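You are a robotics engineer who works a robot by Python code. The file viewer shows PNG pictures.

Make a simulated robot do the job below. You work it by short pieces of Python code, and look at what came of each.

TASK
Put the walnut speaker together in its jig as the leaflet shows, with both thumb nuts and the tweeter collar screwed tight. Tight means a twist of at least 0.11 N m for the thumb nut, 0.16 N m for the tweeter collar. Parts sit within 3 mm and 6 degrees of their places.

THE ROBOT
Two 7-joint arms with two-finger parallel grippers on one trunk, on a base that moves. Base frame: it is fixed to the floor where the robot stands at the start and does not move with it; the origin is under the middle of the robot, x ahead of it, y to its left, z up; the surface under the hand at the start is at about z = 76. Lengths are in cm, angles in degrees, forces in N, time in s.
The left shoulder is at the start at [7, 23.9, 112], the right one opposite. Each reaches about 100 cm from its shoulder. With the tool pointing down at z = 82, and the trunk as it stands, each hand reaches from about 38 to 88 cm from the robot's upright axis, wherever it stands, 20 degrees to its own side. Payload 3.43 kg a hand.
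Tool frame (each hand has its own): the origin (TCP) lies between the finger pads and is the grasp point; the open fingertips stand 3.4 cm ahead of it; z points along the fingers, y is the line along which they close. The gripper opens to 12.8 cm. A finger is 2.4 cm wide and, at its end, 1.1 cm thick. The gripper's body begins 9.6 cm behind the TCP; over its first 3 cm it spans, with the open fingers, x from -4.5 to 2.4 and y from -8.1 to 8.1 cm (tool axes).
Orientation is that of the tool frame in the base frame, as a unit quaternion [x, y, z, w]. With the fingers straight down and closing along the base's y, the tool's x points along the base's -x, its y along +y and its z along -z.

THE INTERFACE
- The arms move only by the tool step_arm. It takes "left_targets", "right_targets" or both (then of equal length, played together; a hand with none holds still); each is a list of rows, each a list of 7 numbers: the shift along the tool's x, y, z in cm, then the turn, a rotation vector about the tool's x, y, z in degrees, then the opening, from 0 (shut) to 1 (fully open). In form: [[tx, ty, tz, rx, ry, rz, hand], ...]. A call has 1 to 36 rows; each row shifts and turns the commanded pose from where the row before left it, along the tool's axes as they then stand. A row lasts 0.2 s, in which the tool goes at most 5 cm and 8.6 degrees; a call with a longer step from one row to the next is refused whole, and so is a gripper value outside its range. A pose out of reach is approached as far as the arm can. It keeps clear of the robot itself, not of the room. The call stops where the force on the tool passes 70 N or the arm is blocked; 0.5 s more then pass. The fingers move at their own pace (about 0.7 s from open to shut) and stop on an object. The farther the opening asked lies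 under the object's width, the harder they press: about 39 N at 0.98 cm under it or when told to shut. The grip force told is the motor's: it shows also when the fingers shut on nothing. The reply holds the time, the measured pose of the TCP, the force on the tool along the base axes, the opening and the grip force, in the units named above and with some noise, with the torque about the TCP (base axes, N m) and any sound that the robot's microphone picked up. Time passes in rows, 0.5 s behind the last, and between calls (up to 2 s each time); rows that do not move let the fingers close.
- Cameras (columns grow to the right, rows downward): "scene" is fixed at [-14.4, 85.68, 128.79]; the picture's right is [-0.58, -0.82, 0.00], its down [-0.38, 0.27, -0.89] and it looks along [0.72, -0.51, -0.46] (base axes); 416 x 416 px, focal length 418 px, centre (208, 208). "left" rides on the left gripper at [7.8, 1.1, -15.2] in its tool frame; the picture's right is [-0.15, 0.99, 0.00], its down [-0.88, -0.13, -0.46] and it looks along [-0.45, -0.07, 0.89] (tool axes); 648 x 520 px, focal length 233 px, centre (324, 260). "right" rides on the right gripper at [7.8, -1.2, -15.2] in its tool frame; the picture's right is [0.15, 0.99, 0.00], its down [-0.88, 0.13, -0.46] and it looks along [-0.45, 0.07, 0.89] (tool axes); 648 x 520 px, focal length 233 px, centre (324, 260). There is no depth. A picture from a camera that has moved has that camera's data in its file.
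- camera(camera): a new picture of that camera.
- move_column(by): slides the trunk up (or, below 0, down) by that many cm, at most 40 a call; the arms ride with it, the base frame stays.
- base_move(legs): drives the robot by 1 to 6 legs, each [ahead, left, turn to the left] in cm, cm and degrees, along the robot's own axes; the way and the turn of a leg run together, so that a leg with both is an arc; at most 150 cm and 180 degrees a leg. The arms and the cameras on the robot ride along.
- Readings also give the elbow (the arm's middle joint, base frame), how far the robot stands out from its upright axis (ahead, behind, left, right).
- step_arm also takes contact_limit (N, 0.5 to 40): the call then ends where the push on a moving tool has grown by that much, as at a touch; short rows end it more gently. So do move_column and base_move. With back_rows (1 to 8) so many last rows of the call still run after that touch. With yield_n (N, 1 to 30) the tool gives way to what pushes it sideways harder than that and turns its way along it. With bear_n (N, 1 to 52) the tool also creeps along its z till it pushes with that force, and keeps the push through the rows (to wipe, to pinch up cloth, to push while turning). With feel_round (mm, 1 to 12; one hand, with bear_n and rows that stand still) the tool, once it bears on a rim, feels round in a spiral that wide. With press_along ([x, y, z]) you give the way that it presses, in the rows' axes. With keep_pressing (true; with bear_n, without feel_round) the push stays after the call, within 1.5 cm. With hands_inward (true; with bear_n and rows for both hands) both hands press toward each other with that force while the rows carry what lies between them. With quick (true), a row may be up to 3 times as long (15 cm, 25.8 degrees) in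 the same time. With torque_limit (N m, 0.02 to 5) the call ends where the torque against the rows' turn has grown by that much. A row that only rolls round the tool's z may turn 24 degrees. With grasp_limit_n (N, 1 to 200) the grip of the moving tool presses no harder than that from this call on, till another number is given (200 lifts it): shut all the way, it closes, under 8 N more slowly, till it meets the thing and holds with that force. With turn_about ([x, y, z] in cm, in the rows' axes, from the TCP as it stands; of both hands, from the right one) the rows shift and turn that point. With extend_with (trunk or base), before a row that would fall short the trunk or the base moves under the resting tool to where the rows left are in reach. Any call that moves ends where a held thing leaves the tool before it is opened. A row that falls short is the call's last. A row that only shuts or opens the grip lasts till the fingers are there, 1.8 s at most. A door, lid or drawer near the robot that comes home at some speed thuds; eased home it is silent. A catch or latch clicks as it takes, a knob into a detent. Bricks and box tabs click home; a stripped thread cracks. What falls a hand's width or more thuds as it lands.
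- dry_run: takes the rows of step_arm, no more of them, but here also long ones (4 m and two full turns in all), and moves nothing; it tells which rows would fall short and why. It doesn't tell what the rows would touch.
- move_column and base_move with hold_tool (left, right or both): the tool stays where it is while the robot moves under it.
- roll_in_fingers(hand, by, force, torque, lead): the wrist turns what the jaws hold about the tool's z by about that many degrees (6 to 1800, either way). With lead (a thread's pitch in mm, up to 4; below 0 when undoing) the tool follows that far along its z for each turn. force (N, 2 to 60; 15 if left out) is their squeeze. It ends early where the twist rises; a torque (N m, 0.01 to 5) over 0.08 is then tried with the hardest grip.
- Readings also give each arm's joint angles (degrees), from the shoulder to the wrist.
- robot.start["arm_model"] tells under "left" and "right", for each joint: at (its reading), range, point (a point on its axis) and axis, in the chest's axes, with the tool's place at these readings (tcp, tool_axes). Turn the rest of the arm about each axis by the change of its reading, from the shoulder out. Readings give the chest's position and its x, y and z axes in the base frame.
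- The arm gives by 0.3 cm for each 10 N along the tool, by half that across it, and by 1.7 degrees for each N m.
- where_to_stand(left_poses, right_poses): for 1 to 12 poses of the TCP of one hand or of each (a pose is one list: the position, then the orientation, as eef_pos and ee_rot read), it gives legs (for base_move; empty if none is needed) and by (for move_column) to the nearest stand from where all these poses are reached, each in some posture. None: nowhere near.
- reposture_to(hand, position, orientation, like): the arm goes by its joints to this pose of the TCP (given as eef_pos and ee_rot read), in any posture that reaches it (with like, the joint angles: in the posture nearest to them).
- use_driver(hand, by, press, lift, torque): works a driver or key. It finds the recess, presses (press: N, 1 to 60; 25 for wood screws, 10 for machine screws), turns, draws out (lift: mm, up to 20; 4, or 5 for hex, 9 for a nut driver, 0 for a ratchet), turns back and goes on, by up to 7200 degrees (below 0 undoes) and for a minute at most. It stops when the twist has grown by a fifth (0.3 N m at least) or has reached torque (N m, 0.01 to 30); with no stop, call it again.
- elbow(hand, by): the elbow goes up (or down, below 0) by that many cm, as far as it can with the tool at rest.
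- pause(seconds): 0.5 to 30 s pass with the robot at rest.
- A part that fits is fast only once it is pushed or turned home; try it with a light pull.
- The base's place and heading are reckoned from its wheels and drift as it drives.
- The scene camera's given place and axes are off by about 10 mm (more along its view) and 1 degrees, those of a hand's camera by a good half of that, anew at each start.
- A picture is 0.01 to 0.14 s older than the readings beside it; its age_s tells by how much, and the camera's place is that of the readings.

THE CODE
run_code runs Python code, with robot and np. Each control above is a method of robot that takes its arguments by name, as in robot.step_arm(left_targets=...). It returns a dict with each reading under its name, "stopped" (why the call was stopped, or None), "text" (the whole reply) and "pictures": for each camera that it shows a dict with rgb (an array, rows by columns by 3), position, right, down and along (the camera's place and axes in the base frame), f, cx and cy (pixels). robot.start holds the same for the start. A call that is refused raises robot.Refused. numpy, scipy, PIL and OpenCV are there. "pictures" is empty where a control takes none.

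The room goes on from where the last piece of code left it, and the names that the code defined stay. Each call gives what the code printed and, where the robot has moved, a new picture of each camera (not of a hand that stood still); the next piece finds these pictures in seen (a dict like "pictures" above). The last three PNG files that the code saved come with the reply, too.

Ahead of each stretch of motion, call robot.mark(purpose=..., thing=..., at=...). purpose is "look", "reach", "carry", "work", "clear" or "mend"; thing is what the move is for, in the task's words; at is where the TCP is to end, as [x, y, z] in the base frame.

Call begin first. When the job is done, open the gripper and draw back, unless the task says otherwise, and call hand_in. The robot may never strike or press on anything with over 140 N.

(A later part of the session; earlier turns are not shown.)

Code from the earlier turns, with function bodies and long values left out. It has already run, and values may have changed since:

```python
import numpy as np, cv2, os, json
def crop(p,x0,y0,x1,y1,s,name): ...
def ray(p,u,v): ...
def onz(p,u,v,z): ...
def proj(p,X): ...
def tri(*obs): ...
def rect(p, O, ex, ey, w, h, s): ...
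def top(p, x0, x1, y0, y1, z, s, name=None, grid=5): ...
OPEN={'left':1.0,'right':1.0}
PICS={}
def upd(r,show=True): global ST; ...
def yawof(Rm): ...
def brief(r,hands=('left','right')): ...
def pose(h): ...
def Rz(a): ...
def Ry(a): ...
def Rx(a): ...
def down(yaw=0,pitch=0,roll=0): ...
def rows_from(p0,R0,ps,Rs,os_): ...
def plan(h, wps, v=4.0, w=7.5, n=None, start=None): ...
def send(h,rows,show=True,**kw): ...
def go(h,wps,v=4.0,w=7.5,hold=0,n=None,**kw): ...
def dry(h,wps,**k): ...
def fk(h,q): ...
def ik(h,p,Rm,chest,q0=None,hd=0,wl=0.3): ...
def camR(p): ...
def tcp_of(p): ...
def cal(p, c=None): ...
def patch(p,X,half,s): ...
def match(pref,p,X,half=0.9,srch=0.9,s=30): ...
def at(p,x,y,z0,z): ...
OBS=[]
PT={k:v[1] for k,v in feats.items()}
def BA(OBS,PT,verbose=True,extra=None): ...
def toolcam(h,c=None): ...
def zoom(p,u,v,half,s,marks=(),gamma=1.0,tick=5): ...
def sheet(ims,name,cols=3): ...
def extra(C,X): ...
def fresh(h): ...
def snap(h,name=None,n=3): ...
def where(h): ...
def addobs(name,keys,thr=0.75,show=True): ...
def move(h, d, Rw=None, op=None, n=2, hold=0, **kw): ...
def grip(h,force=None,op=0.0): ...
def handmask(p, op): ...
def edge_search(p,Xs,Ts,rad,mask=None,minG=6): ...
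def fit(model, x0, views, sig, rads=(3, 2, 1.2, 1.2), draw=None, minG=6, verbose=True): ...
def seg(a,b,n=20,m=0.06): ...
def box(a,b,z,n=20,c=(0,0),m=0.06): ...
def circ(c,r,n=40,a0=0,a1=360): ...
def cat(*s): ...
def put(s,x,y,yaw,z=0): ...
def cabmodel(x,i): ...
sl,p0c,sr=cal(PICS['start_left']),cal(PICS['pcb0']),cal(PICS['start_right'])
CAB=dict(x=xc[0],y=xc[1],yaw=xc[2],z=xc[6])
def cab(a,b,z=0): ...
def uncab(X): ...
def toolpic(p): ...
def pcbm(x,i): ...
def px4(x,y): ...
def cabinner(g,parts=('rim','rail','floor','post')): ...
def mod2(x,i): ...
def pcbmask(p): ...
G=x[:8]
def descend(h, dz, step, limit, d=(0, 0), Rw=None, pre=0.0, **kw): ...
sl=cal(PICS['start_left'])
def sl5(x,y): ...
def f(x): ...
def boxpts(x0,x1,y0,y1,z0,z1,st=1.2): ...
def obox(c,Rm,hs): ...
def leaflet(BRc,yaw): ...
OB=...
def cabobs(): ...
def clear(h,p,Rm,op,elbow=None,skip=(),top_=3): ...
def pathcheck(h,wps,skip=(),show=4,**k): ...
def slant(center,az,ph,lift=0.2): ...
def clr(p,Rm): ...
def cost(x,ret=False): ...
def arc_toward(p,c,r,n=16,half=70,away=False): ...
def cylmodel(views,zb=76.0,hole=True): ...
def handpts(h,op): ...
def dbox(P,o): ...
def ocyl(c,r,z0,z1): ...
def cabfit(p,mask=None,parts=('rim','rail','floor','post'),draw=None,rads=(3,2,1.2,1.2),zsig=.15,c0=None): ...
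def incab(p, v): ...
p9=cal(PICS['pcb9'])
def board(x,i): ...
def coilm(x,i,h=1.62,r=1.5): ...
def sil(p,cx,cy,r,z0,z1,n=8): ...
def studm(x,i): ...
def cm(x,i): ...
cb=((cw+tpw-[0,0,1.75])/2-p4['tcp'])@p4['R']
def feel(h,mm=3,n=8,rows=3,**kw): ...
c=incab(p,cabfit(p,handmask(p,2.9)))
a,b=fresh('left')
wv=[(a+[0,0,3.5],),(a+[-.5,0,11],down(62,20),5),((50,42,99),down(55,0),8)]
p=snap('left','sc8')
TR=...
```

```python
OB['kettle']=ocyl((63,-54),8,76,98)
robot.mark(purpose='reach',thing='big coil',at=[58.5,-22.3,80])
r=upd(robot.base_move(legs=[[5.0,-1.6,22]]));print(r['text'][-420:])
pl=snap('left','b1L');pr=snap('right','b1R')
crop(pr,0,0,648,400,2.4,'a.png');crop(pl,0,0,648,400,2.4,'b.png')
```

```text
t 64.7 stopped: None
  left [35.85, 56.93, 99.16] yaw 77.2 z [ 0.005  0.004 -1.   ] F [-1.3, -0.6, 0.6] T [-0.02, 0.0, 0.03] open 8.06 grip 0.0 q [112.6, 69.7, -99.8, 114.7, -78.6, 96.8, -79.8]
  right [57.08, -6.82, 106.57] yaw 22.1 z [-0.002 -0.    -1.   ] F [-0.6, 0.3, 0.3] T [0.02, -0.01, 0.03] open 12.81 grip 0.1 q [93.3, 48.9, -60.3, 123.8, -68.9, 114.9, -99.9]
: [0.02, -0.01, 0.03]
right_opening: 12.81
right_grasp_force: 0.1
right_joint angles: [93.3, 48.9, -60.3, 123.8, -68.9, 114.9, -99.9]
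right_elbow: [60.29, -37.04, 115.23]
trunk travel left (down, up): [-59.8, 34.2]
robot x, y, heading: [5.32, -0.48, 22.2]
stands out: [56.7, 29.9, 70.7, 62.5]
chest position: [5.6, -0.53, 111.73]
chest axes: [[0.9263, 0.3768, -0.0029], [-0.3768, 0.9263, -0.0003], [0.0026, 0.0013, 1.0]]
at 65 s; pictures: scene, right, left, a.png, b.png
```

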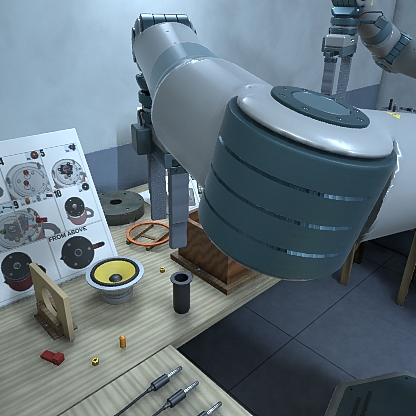

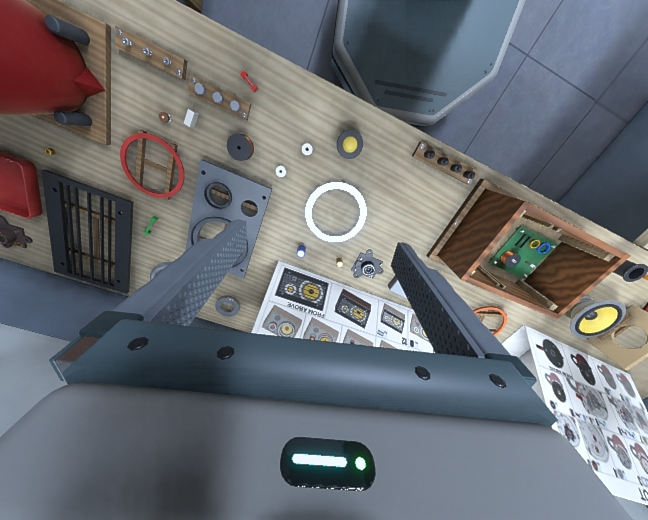

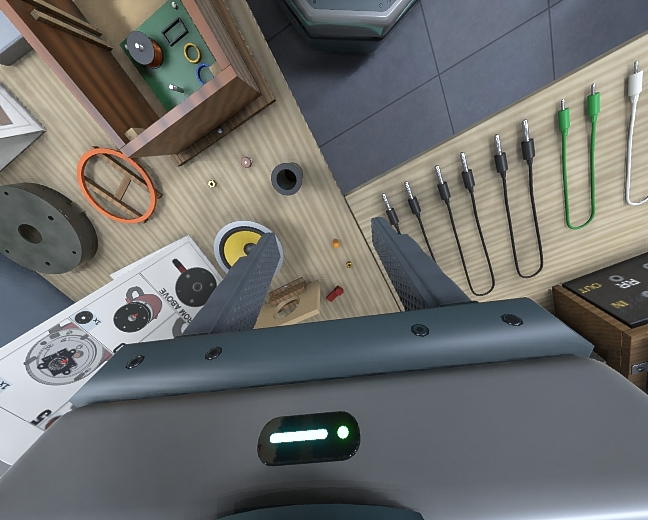

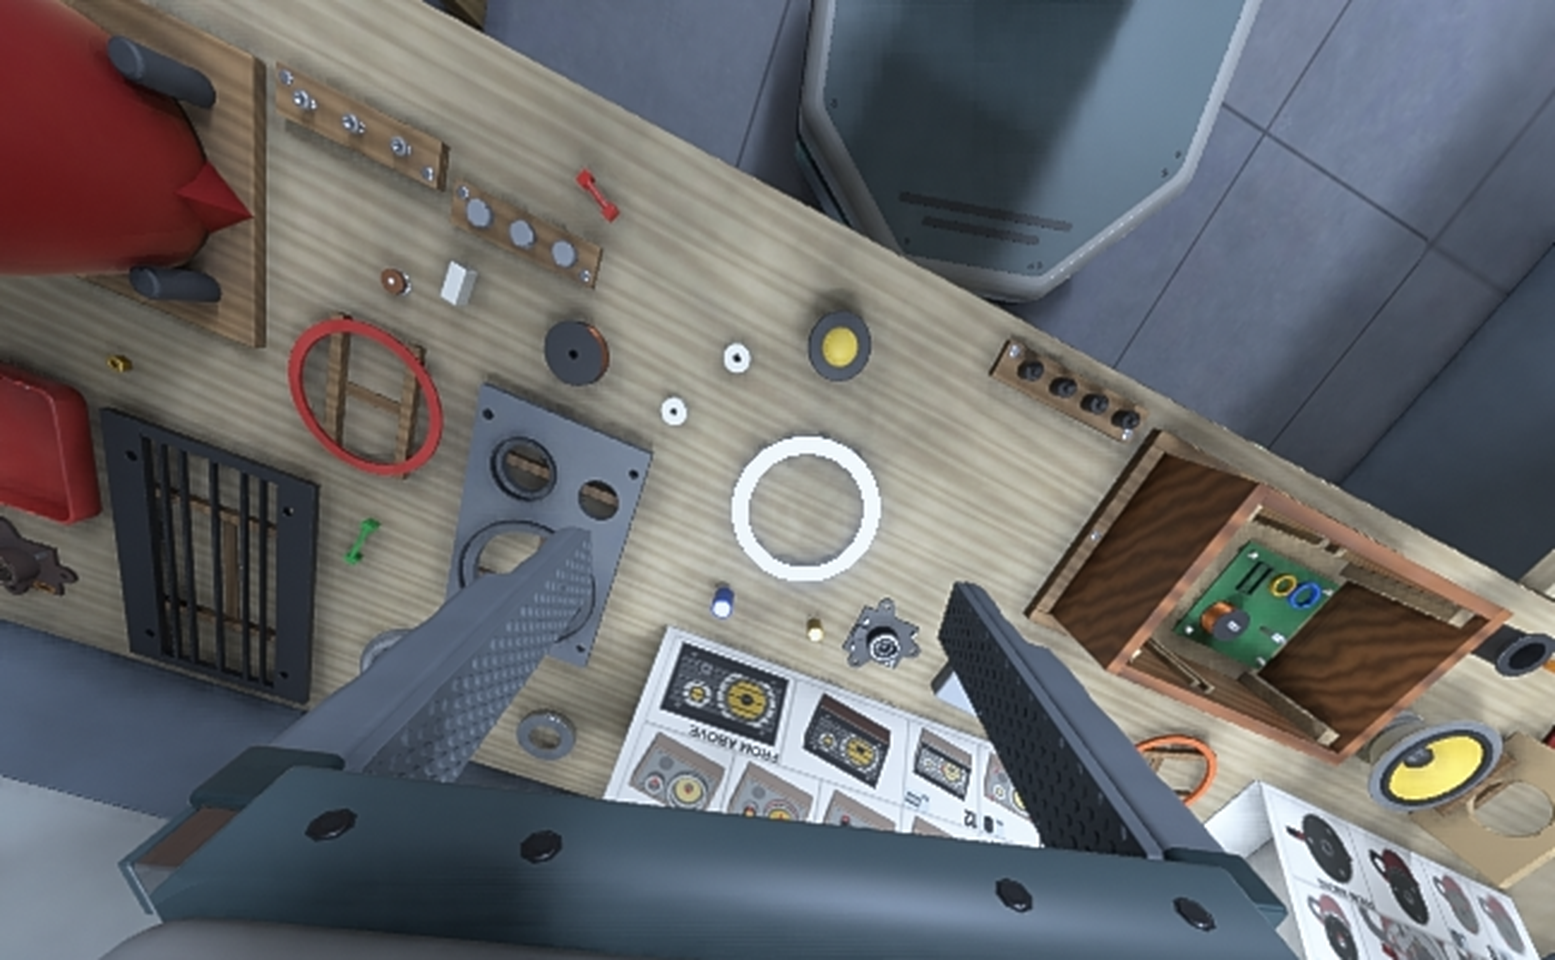

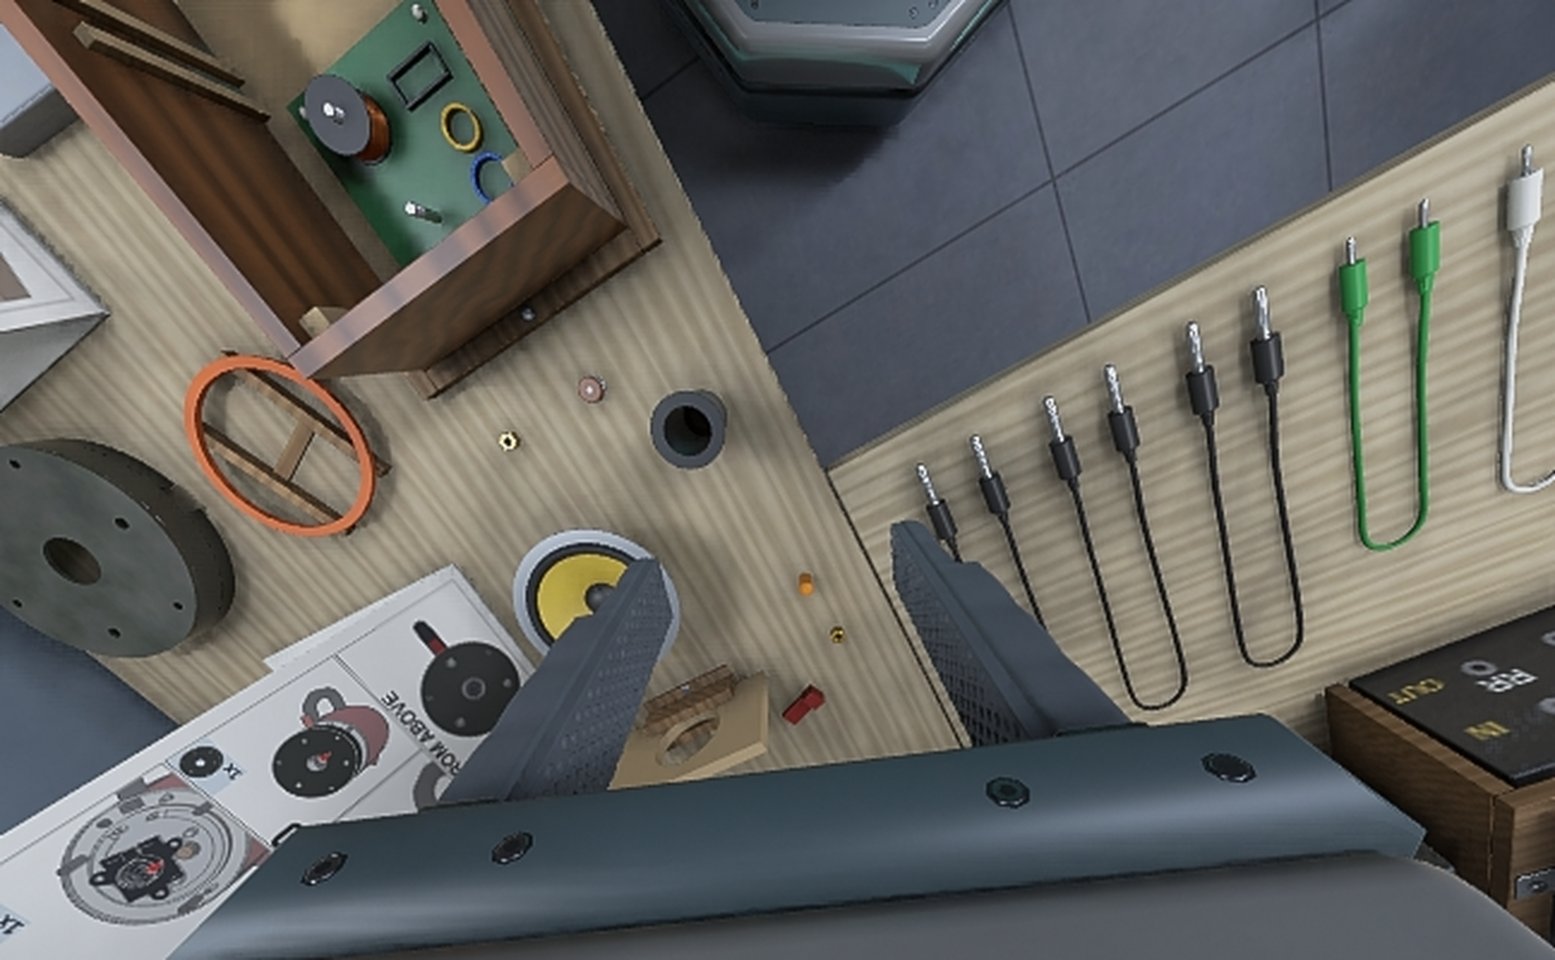

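```python
CAB0=dict(CAB)
vL=cabfit(pl,handmask(pl,8),parts=('rim',),rads=(6,3,1.5,1.2),zsig=.05)
vR=cabfit(pr,handmask(pr,12.8),parts=('rim',),rads=(4,2,1.5,1.2),zsig=.05)
for k in('bh1','bh2','t1','t2','t3','ps','ps2','jig'):
    ref=[a for a in OBS if a[0]==k][0];pq=cal(PICS[ref[1]]);X_=onz(pq,*ref[2],PT[k][2]);uv,sc=match(pq,pr,X_,half=0.9,srch=1.0)
    if uv is not None: print(k,round(sc,2),X_.round(2),(onz(pr,*uv,X_[2])-X_).round(2))
top(pr,40,104,-58,20,77.5,20,'a.png',grid=2)
top(pl,28,60,42,84,82,30,'b.png',grid=2)
```

```text
fit [47.759, 31.601, 7.549, -0.169] n 86 med|e| 0.19
fit [47.751, 31.438, 7.322, 0.2] n 186 med|e| 0.10
bh1 0.96 [ 63.97 -15.3   77.64] [ 0.18 -0.27  0.  ]
bh2 0.93 [ 80.82 -13.04  77.63] [ 0.34 -0.35  0.  ]
t1 0.85 [69.91  9.95 76.1 ] [ 0.28 -0.22  0.  ]
t2 0.77 [66.2  13.98 76.09] [ 0.38 -0.18  0.  ]
t3 0.36 [63.69  9.15 76.1 ] [ 0.4  -0.24  0.  ]
ps 0.68 [41.96  4.65 77.01] [ 0.26 -0.29  0.  ]
ps2 0.65 [42.04 15.85 77.  ] [ 0.16 -0.1   0.  ]
jig 0.96 [49.06 19.58 77.29] [ 0.32 -0.17  0.  ]
at 65 s; pictures: a.png, b.png
```

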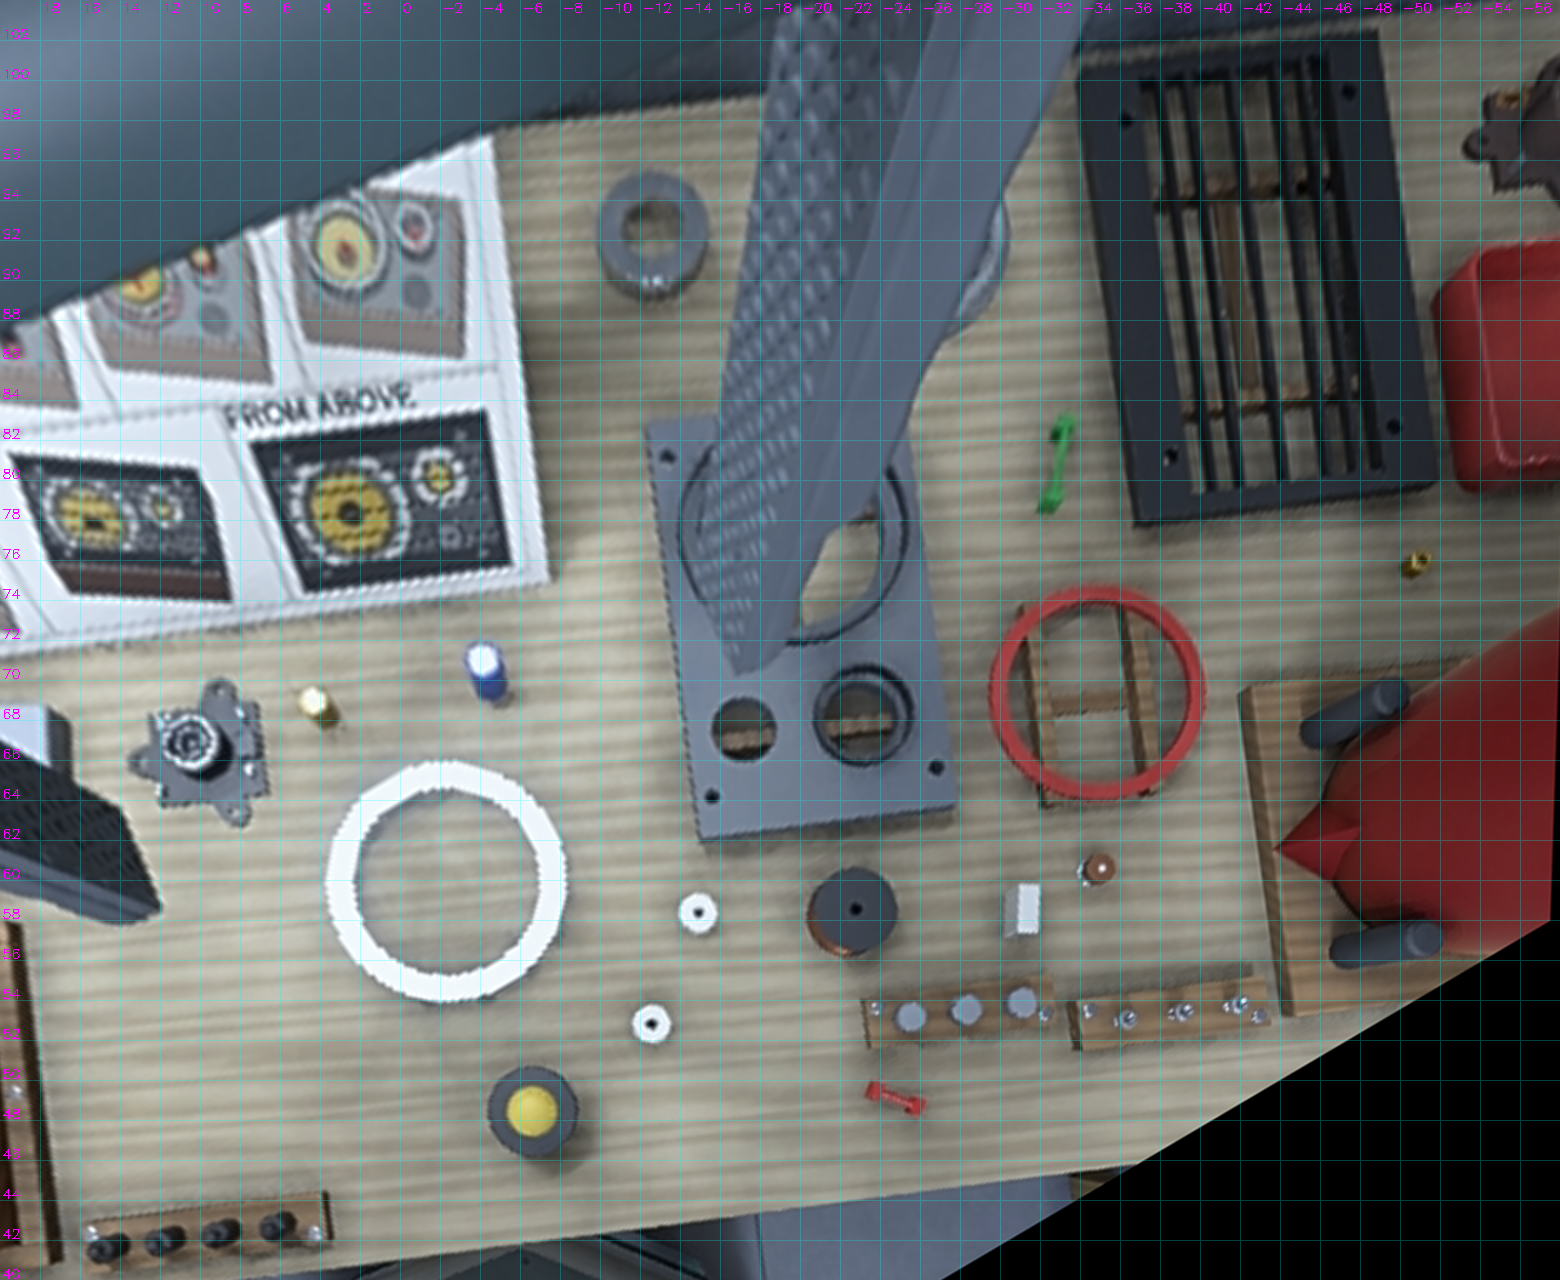

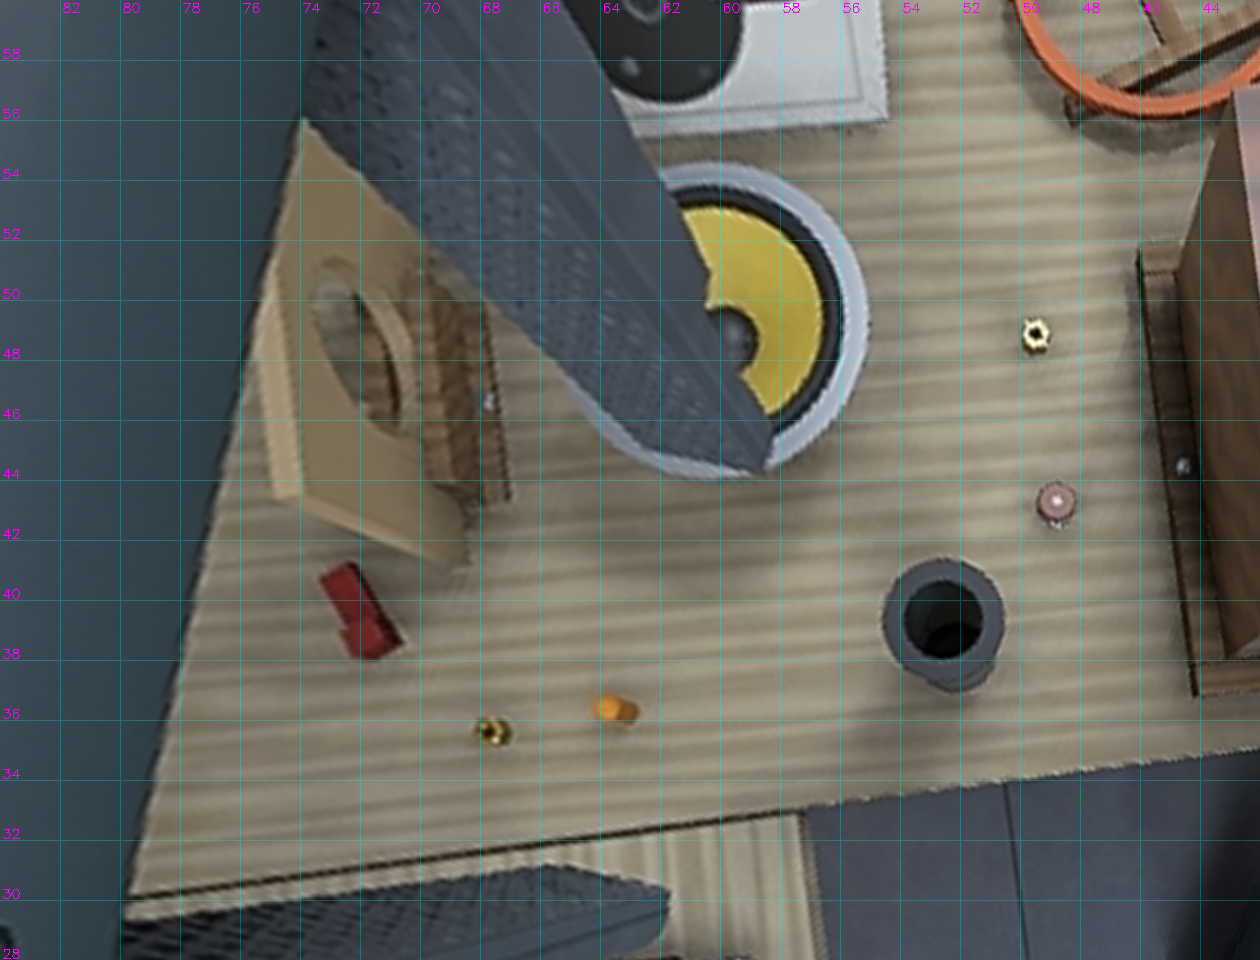

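```python
CAB.update(x=47.76,y=31.5,yaw=7.5);cabobs()
for k in('kleaf','sleaf','kstrut','sstrut','wall','foam'): OB[k][0][:2]+=[.25,-.15]
OB['brace']=obox([47.5,69.8,81],Rz(7.6),[6.5,1,5]);OB['woofer']=ocyl((49.3,60.2),5.3,76,82);OB['port']=ocyl((39.2,52.3),2,76,83.2)
def go2(wl,wr,v=4.0,w=7.5,**kw):
    n=max(len(plan('left',wl,v,w)[0]),len(plan('right',wr,v,w)[0]))
    a=plan('left',wl,v,w,n)[0];b=plan('right',wr,v,w,n)[0];assert len(a)==len(b)<=36
    t=robot.dry_run(left_targets=a,right_targets=b)['text']
    if 'every row' not in t: print(t);return None
    r=robot.step_arm(left_targets=a,right_targets=b,**kw);OPEN['left']=a[-1][6];OPEN['right']=b[-1][6];return upd(r)
fresh('left');fresh('right')
wl=[((46,69,99),down(187.5),4.0)]
wr=[((58.5,-22.6,85.5),down(3),5.8)]
pathcheck('left',wl,show=2);pathcheck('right',wr,show=2)
robot.mark(purpose='reach',thing='big coil',at=[58.5,-22.6,80.1])
r=go2(wl,wr)
pl=snap('left','br0');pr=snap('right','bc0')
crop(pr,130,40,520,330,3.6,'a.png');crop(pl,130,40,520,330,3.6,'b.png')
```

```text
16 rows; ik 0 [ 110.   57. -105.   79.  -80.   94.    6.] every row is in reach
    ((9.6, 'fing', 'brace'), 8, [42.0, 64.0, 99.0])
    ((9.6, 'fing', 'brace'), 9, [42.0, 65.0, 99.0])
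8 rows; ik 0 [  84.   79.  -87.  132.  -93.   89. -108.] every row is in reach
    ((8.8, 'forearm', 'kettle'), 7, [58.0, -23.0, 86.0])
    ((9.3, 'forearm', 'kettle'), 6, [58.0, -22.0, 87.0])
t 69.4 stopped: None
  left [46.0, 68.83, 99.12] yaw -172.7 z [-0.002  0.004 -1.   ] F [0.3, -0.1, -0.4] T [-0.02, 0.04, 0.03] open 4.0 grip 0.1 q [110.3, 57.6, -104.8, 80.4, -80.1, 94.2, 7.0]
  right [58.42, -22.66, 85.35] yaw 2.9 z [-0.004  0.002 -1.   ] F [0.5, 0.0, -0.8] T [-0.03, 0.02, -0.03] open 5.73 grip 0.0 q [79.7, 79.6, -83.4, 132.8, -93.8, 88.4, -107.7]
at 69 s; pictures: scene, right, left, a.png, b.png
```

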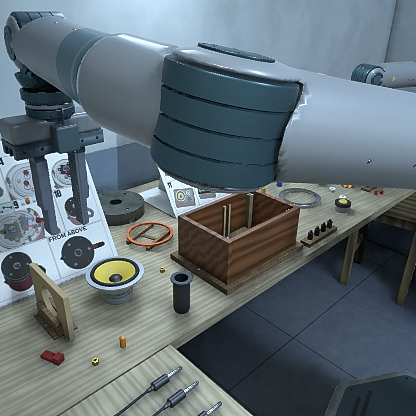

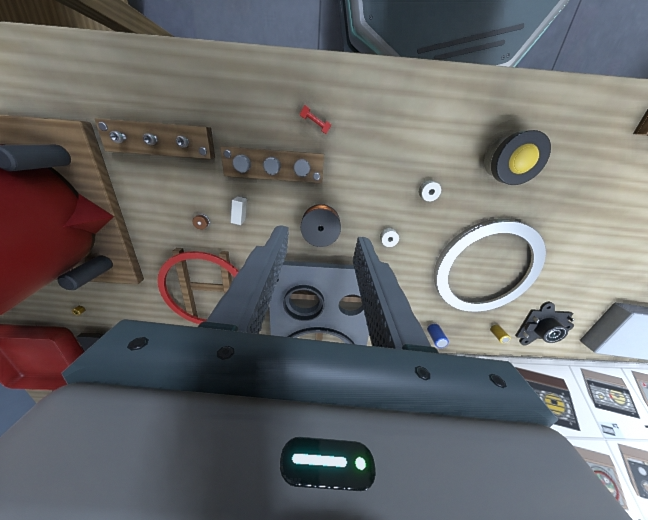

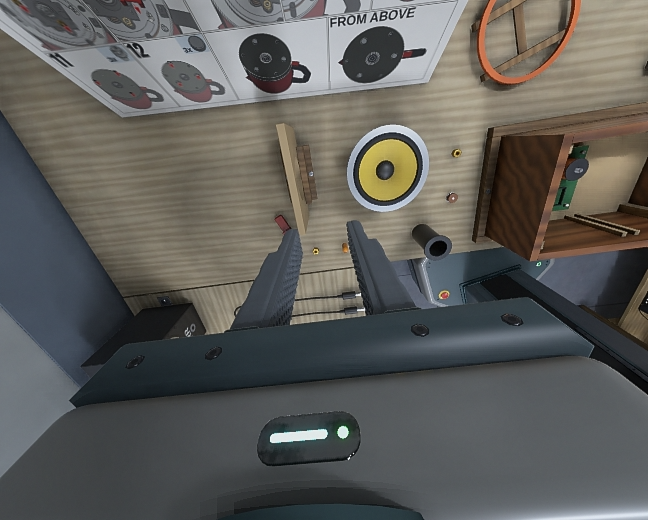

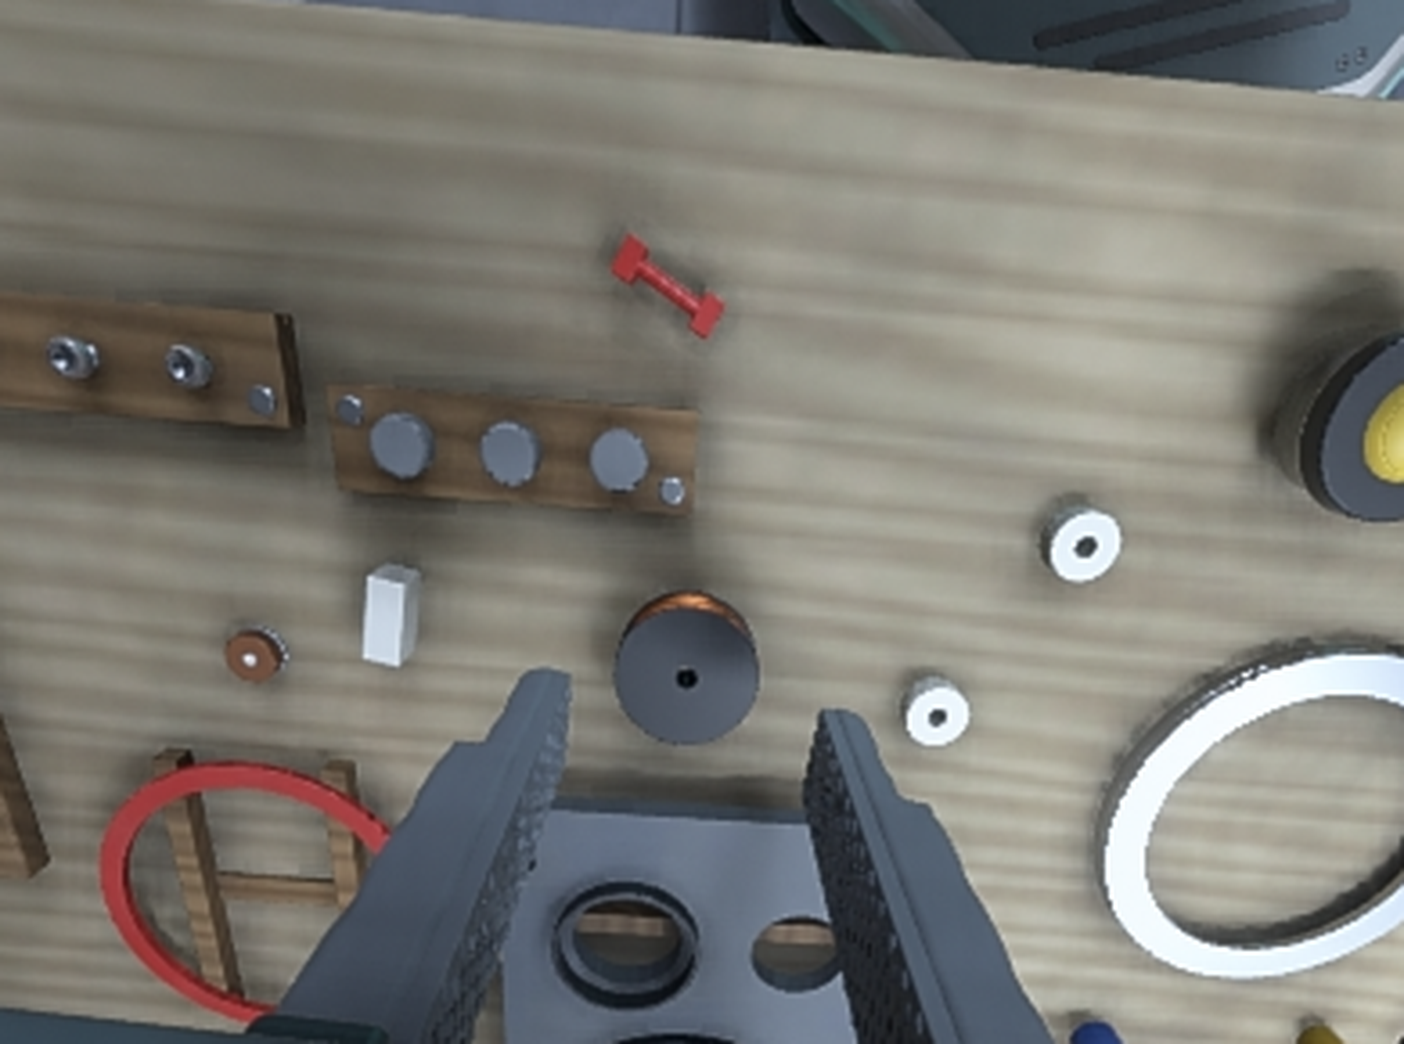

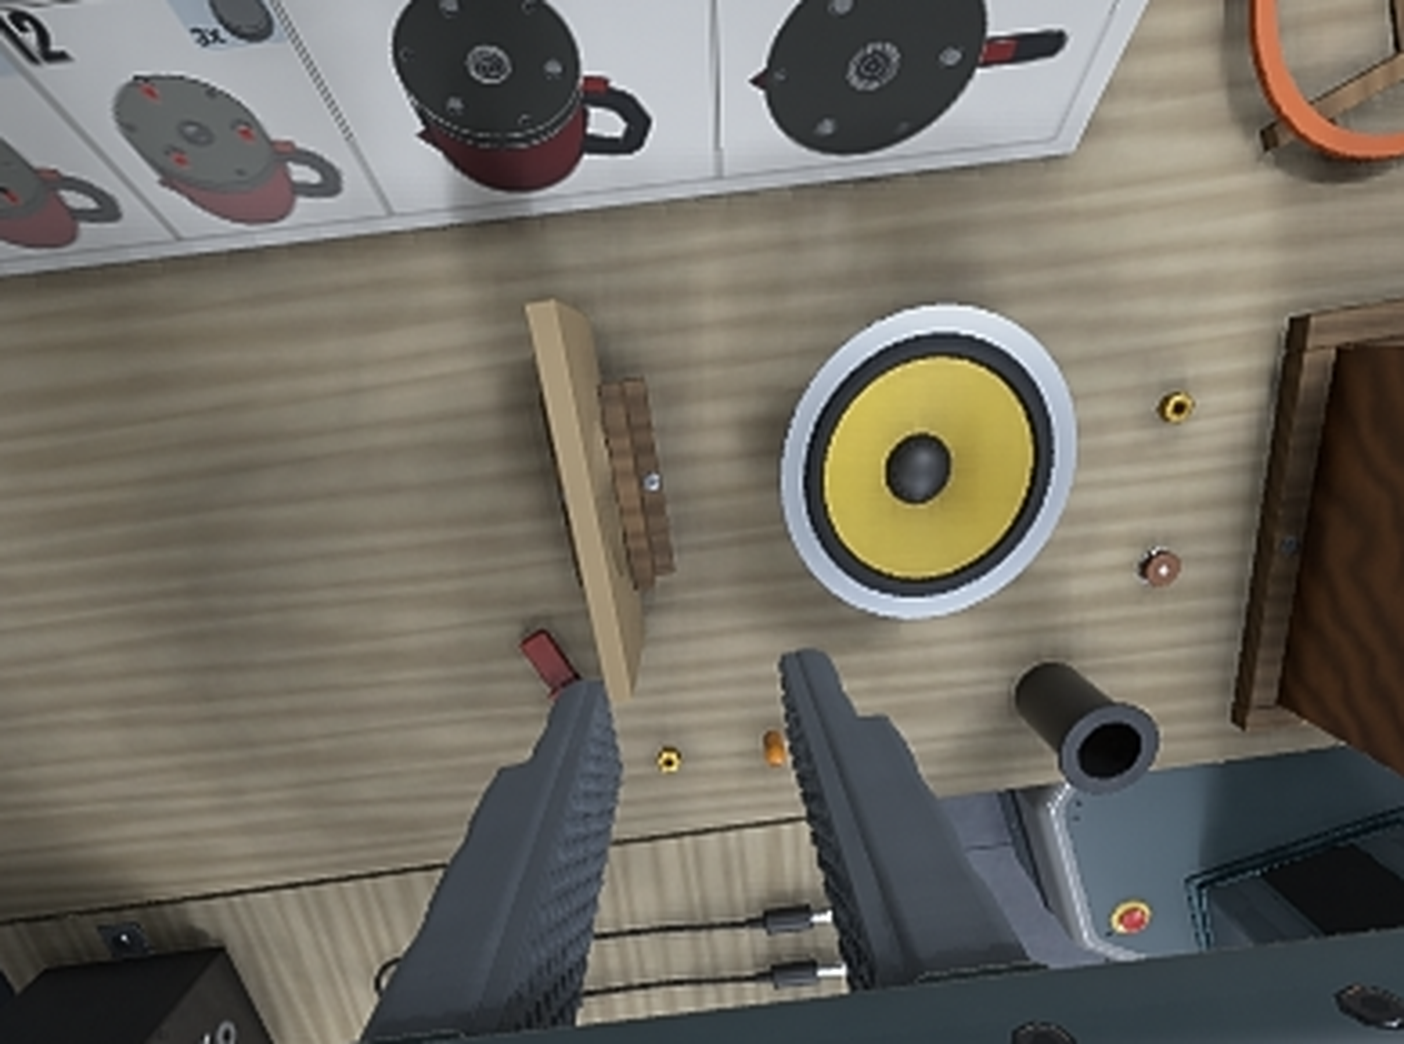

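```python
pa=cal(PICS['bc0']);pb=cal(PICS['b1R'])
def q36(x,y): return 130+x/3.6,40+y/3.6
X_,e=tri((pa,*q36(686,678)),(pb,572/2.4,354/2.4));print(X_,e)
V=[(pa,handmask(pa,5.7)),(pb,None)]
xbc=fit(cylmodel(V),[*X_[:2],X_[2],2.1,.3],V,[.5,.5,.5,.3,.1],rads=(1.5,1.2,1),draw='a.png')
NUT=[]
for ua,ub in(((1085,546),(736,357)),((937,716),(673,411))):
    X_,e=tri((pa,*q36(*ua)),(pb,ub[0]/2.4,ub[1]/2.4));print(X_,e)
    NUT.append(fit(lambda x,i:cat(circ(x[:3],x[3],20),circ(x[:3],x[4],8)),[*X_,.95,.27],V,[.5,.5,.5,.3,.1],rads=(1.5,1.2,1)))
sheet([zoom(pa,*q36(1080,540),20,12),zoom(pa,*q36(937,712),20,12),zoom(pa,*q36(390,615),20,12),zoom(cal(PICS['pcb0']),148,10,20,12),zoom(sl,158,150,20,12),zoom(sl,158,181,20,12)],'b.png')
```

```text
[ 58.45 -22.78  77.87] [array([-0.2,  0.4]), array([ 0.2, -0.2])]
fit [58.448, -22.727, 77.841, 2.077, 0.268] n 106 med|e| 0.10
[ 52.8  -12.72  77.12] [array([ 0.1, -0.3]), array([-0.1,  0.1])]
fit [52.862, -12.617, 76.972, 0.931, 0.271] n 56 med|e| 0.08
[ 58.43 -15.05  77.01] [array([-0. ,  0.1]), array([ 0., -0.])]
fit [58.482, -14.975, 76.911, 0.937, 0.244] n 56 med|e| 0.06
at 69 s; pictures: a.png, b.png
```

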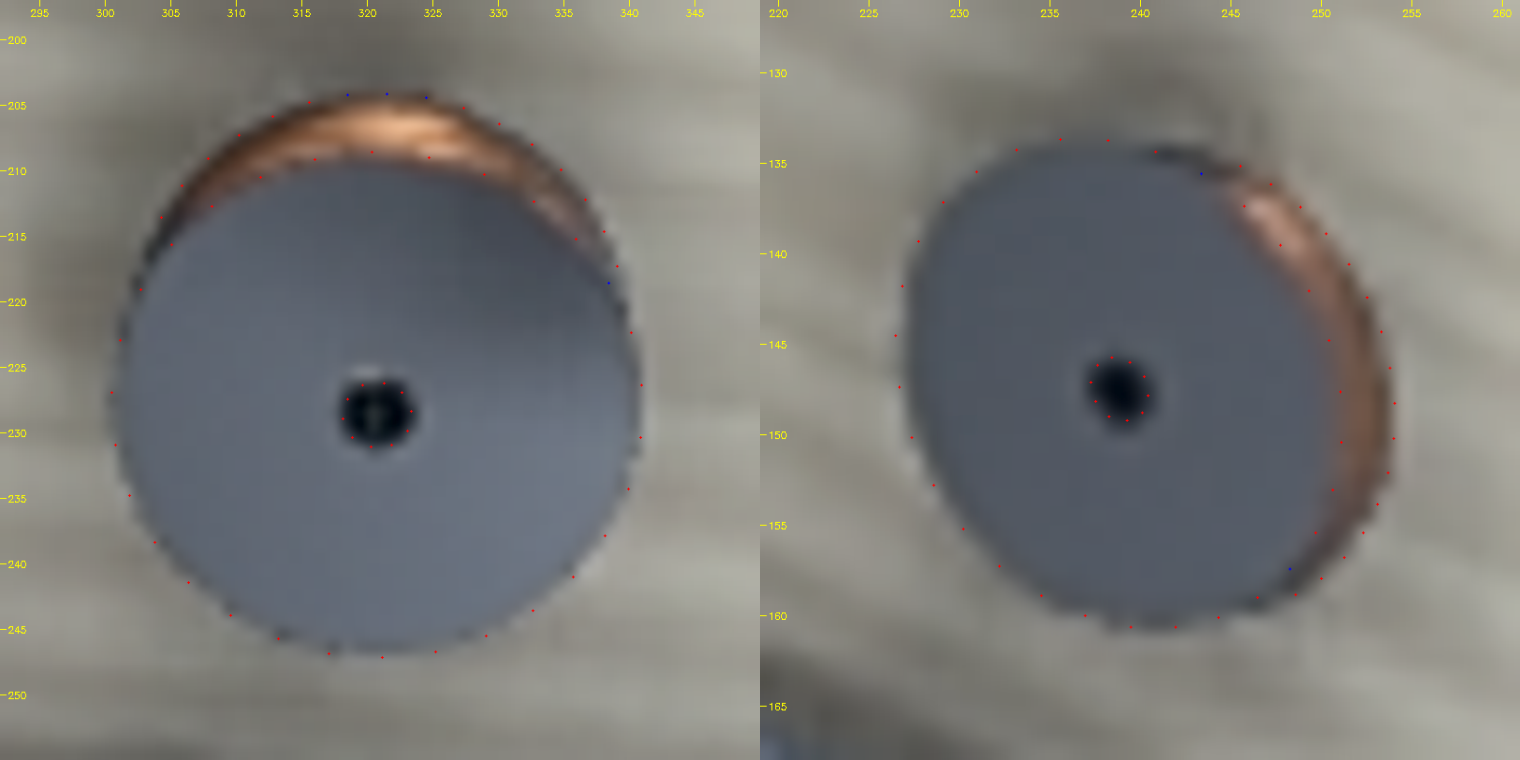

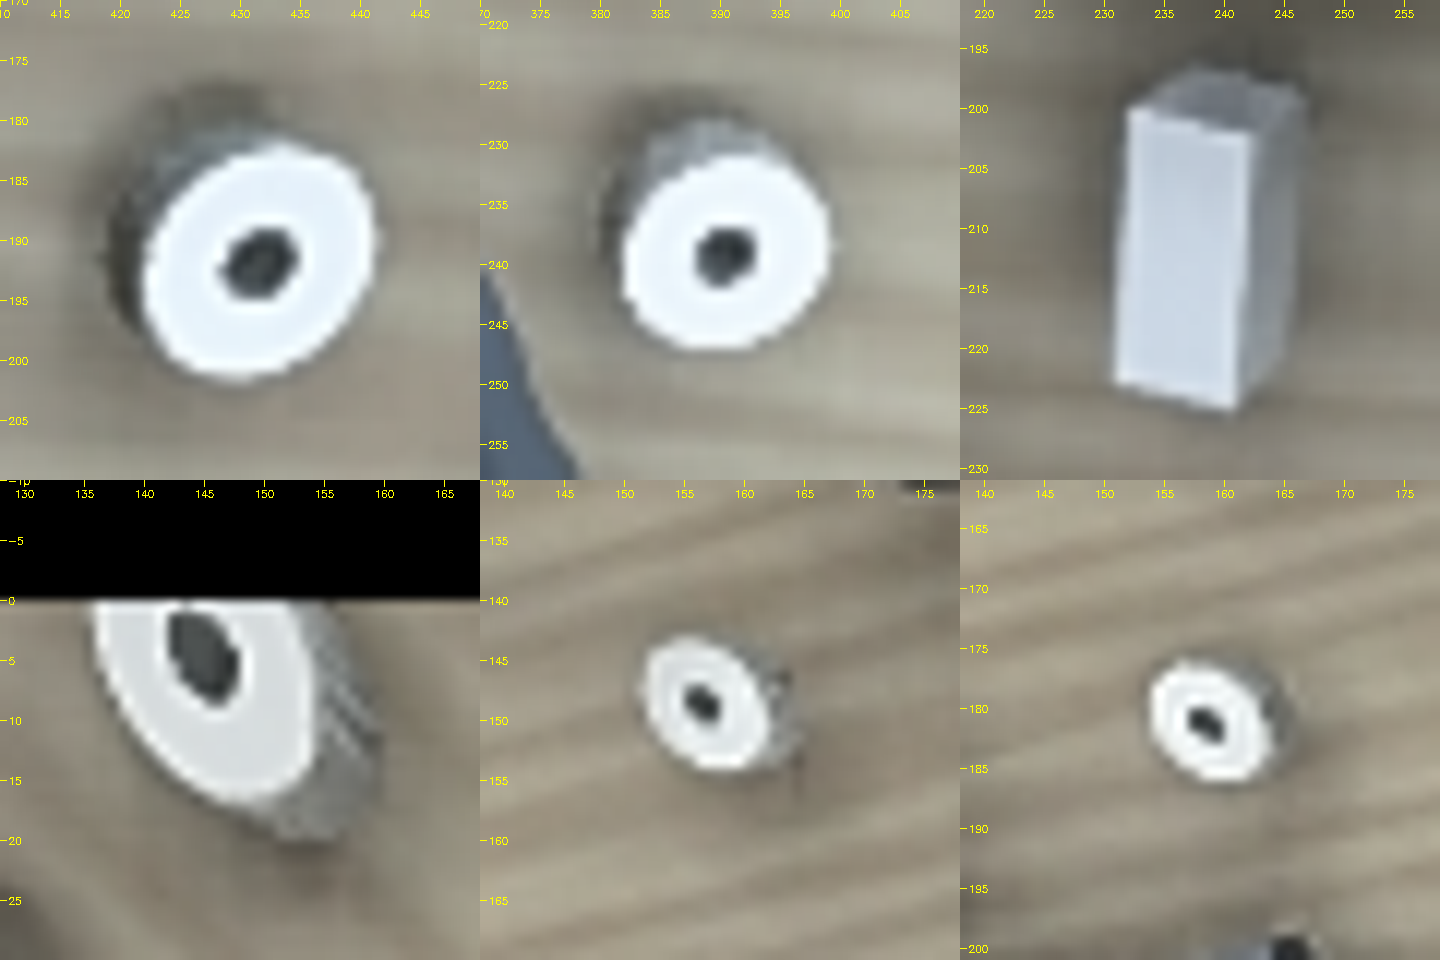

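```python
def findtop(p,c,r,rh=None,op=None,rads=(4,2,1.2),draw=None,verbose=True,minG=6):
    V=[(p,handmask(p,op) if op else None)]
    x=fit(lambda x,i:cat(circ((x[0],x[1],c[2]),r,30),*([circ((x[0],x[1],c[2]),rh,10)] if rh else [])),c[:2],V,[.5,.5],rads=rads,draw=draw,verbose=verbose,minG=minG)
    X_=np.array([x[0],x[1],c[2]]);return X_,(X_-p['tcp'])@p['R']
r=go('right',[((58.45,-22.73,80.15),down(3),5.4)],v=2.5)
p=snap('right','bc1');X_,t=findtop(p,[58.45,-22.73,77.82],2.08,.28,5.2,draw='a.png');print(p['tcp'],X_,t)
if np.abs(t[:2]).max()<.35 and p['rgb'][int(proj(p,X_)[1]),int(proj(p,X_)[0])].max()<70:
    grip('right',25);p=snap('right','bc2');X_,t=findtop(p,X_,2.08,.28,4.3,draw='b.png');print(t)
```

```text
t 70.7 stopped: None
  right [58.44, -22.83, 80.18] yaw 3.2 z [ 0.004  0.002 -1.   ] F [-0.4, -0.2, 0.0] T [0.03, 0.0, 0.03] open 5.48 grip 0.0 q [73.5, 79.0, -86.4, 131.7, -101.2, 82.4, -107.9]
fit [58.564, -23.028] n 39 med|e| 0.19
[ 58.61052251 -23.05845445  80.01484044] [ 58.56432773 -23.02754197  77.82      ] [0.04914881 0.02973964 2.19479248]
t 71.5 stopped: None
  right [58.44, -22.81, 80.2] yaw 3.2 z [ 0.004  0.002 -1.   ] F [-0.1, 0.5, 0.0] T [0.01, -0.03, 0.01] open 4.02 grip 23.5 q [73.5, 78.9, -86.4, 131.6, -101.1, 82.5, -107.9]
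fit [58.603, -23.04] n 29 med|e| 0.19
[ 0.01522819 -0.00436096  2.22156129]
at 72 s; pictures: scene, right, a.png, b.png
```

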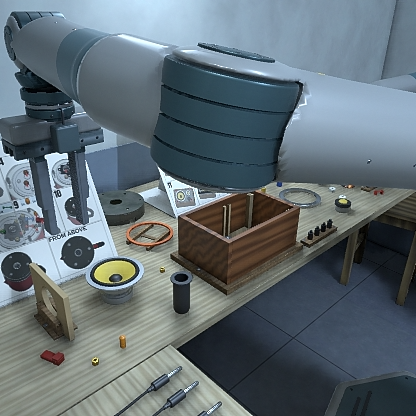

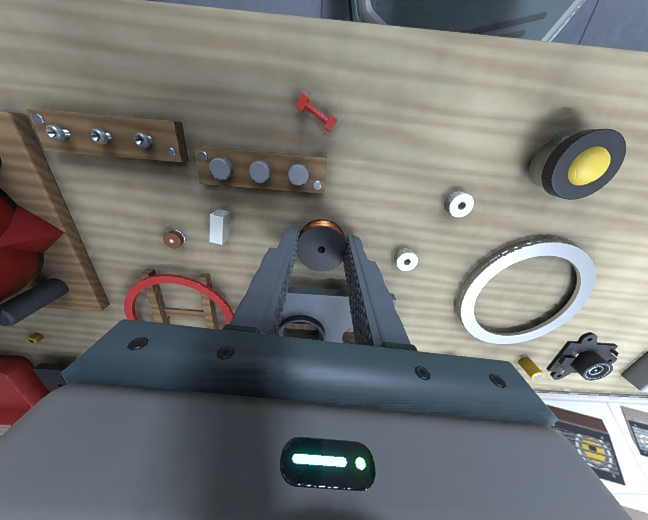

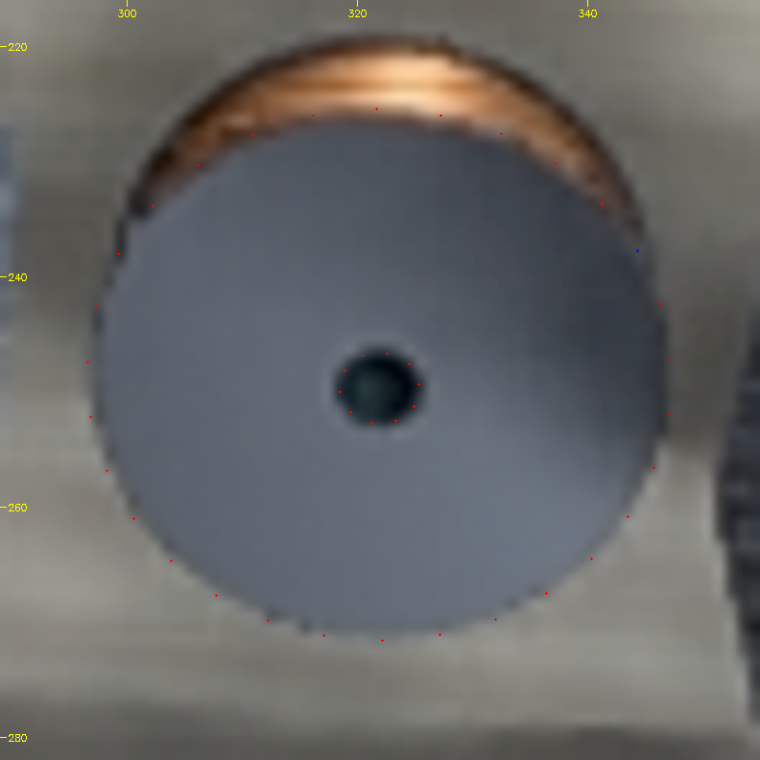

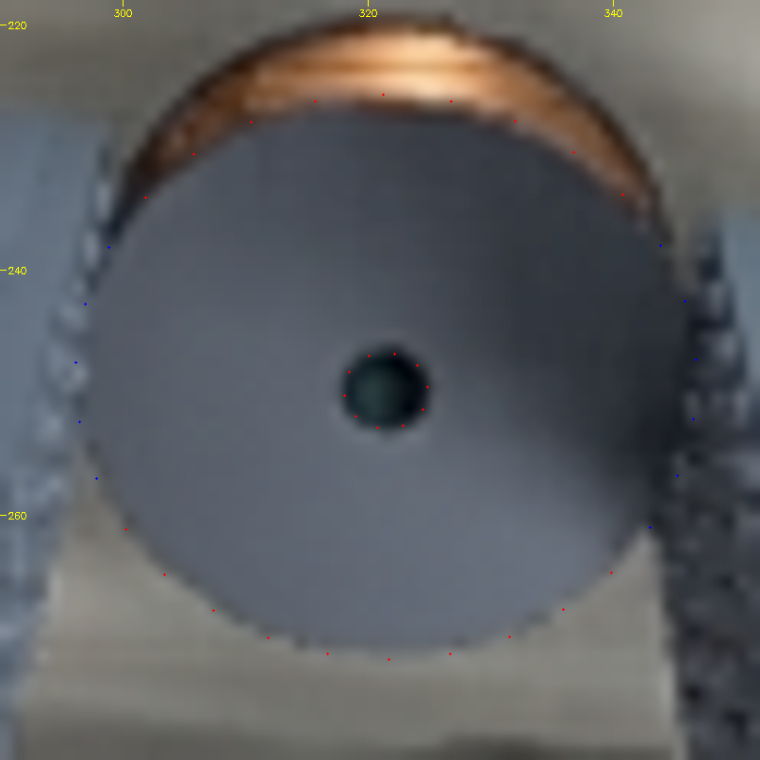

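```python
cb=np.array([t[0],t[1],4.07]);Rp=down(CAB['yaw']-90);tg=cab(1.2,6.44,77.6)-Rp@cb;print(tg)
robot.mark(purpose='carry',thing='big coil',at=tg.tolist())
a,b=fresh('right')
wv=[(a+[0,0.3,5],),((56,-8,92),down(-25)),((52,18,95),down(-65)),(tg+[0,0,12],Rp)]
pathcheck('right',wv,show=2)
go('right',wv)
p=snap('right','bc3')
def heldmask(p,op,cb,r,h):
    m=handmask(p,op);tc=toolcam(p['hand']);P_=np.vstack([circ((cb[0],cb[1],z),r+.15,24)[0] for z in(cb[2],cb[2]-h)])
    cv2.fillConvexPoly(m.view(np.uint8),cv2.convexHull(proj(tc,P_).round().astype(np.int32)),1);return m
def cabinner2(parts=('rim','rail','post','board')):
    S_=[cabinner(G,[q for q in parts if q in('rim','rail','floor','post')])] if set(parts)&{'rim','rail','floor','post'} else []
    if 'postL' in parts:
        P_,T_=cabinner(G,('post',));S_.append((P_*[1,-1,1],T_*[1,-1,1]))
    if 'board' in parts: S_.append(box(4.594,5.045,77.6,16,c=(0,4.4)))
    return cat(*S_)
def cabfit(p,mask=None,parts=('rim','rail','post','postL','board'),draw=None,rads=(3,2,1.2,1.2),zsig=.15,c0=None,verbose=True):
    c0=[CAB['x'],CAB['y'],CAB['yaw'],0] if c0 is None else c0
    M=cabinner2(parts);return fit(lambda x,i:put(M,*x),c0,[(p,mask)],[1,1,2,zsig],draw=draw,minG=4,rads=rads,verbose=verbose)
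v=cabfit(p,heldmask(p,4,cb,2.1,1.8),draw='a.png');c=incab(p,v);print('coil bottom in cab',c['tcp']+c['R']@cb,c['R'][:,2])
sheet([zoom(c,*proj(c,[1.2,6.44,79]),16,16,[proj(c,[1.2,6.44,z]) for z in(77.6,80.08)]),zoom(c,*proj(c,[1.8,1.8,79]),16,16,[proj(c,[1.8,1.79,z]) for z in(79.4,80.08)])],'b.png',2)
```

```text
[48.11545648 38.02700764 81.67      ]
20 rows; ik 0 [103. -10. -99.  76. -74.  83.   8.] every row is in reach
    ((4.5, 'fing', 'cL'), 19, [48.0, 38.0, 94.0])
    ((4.7, 'fing', 'cR'), 14, [51.0, 23.0, 95.0])
t 76.4 stopped: None
  right [47.84, 38.41, 93.74] yaw -82.5 z [ 0.01  -0.004 -1.   ] F [0.2, 0.2, -1.4] T [0.02, 0.01, -0.02] open 4.02 grip 23.6 q [94.4, -10.0, -86.7, 76.7, -87.0, 93.6, 11.5]
fit [47.922, 31.306, 7.459, -0.008] n 148 med|e| 0.23
coil bottom in cab [ 1.01525483  7.05140611 89.537379  ] [ 0.00828865 -0.00417125 -0.99995695]
at 76 s; pictures: scene, right, a.png, b.png
```

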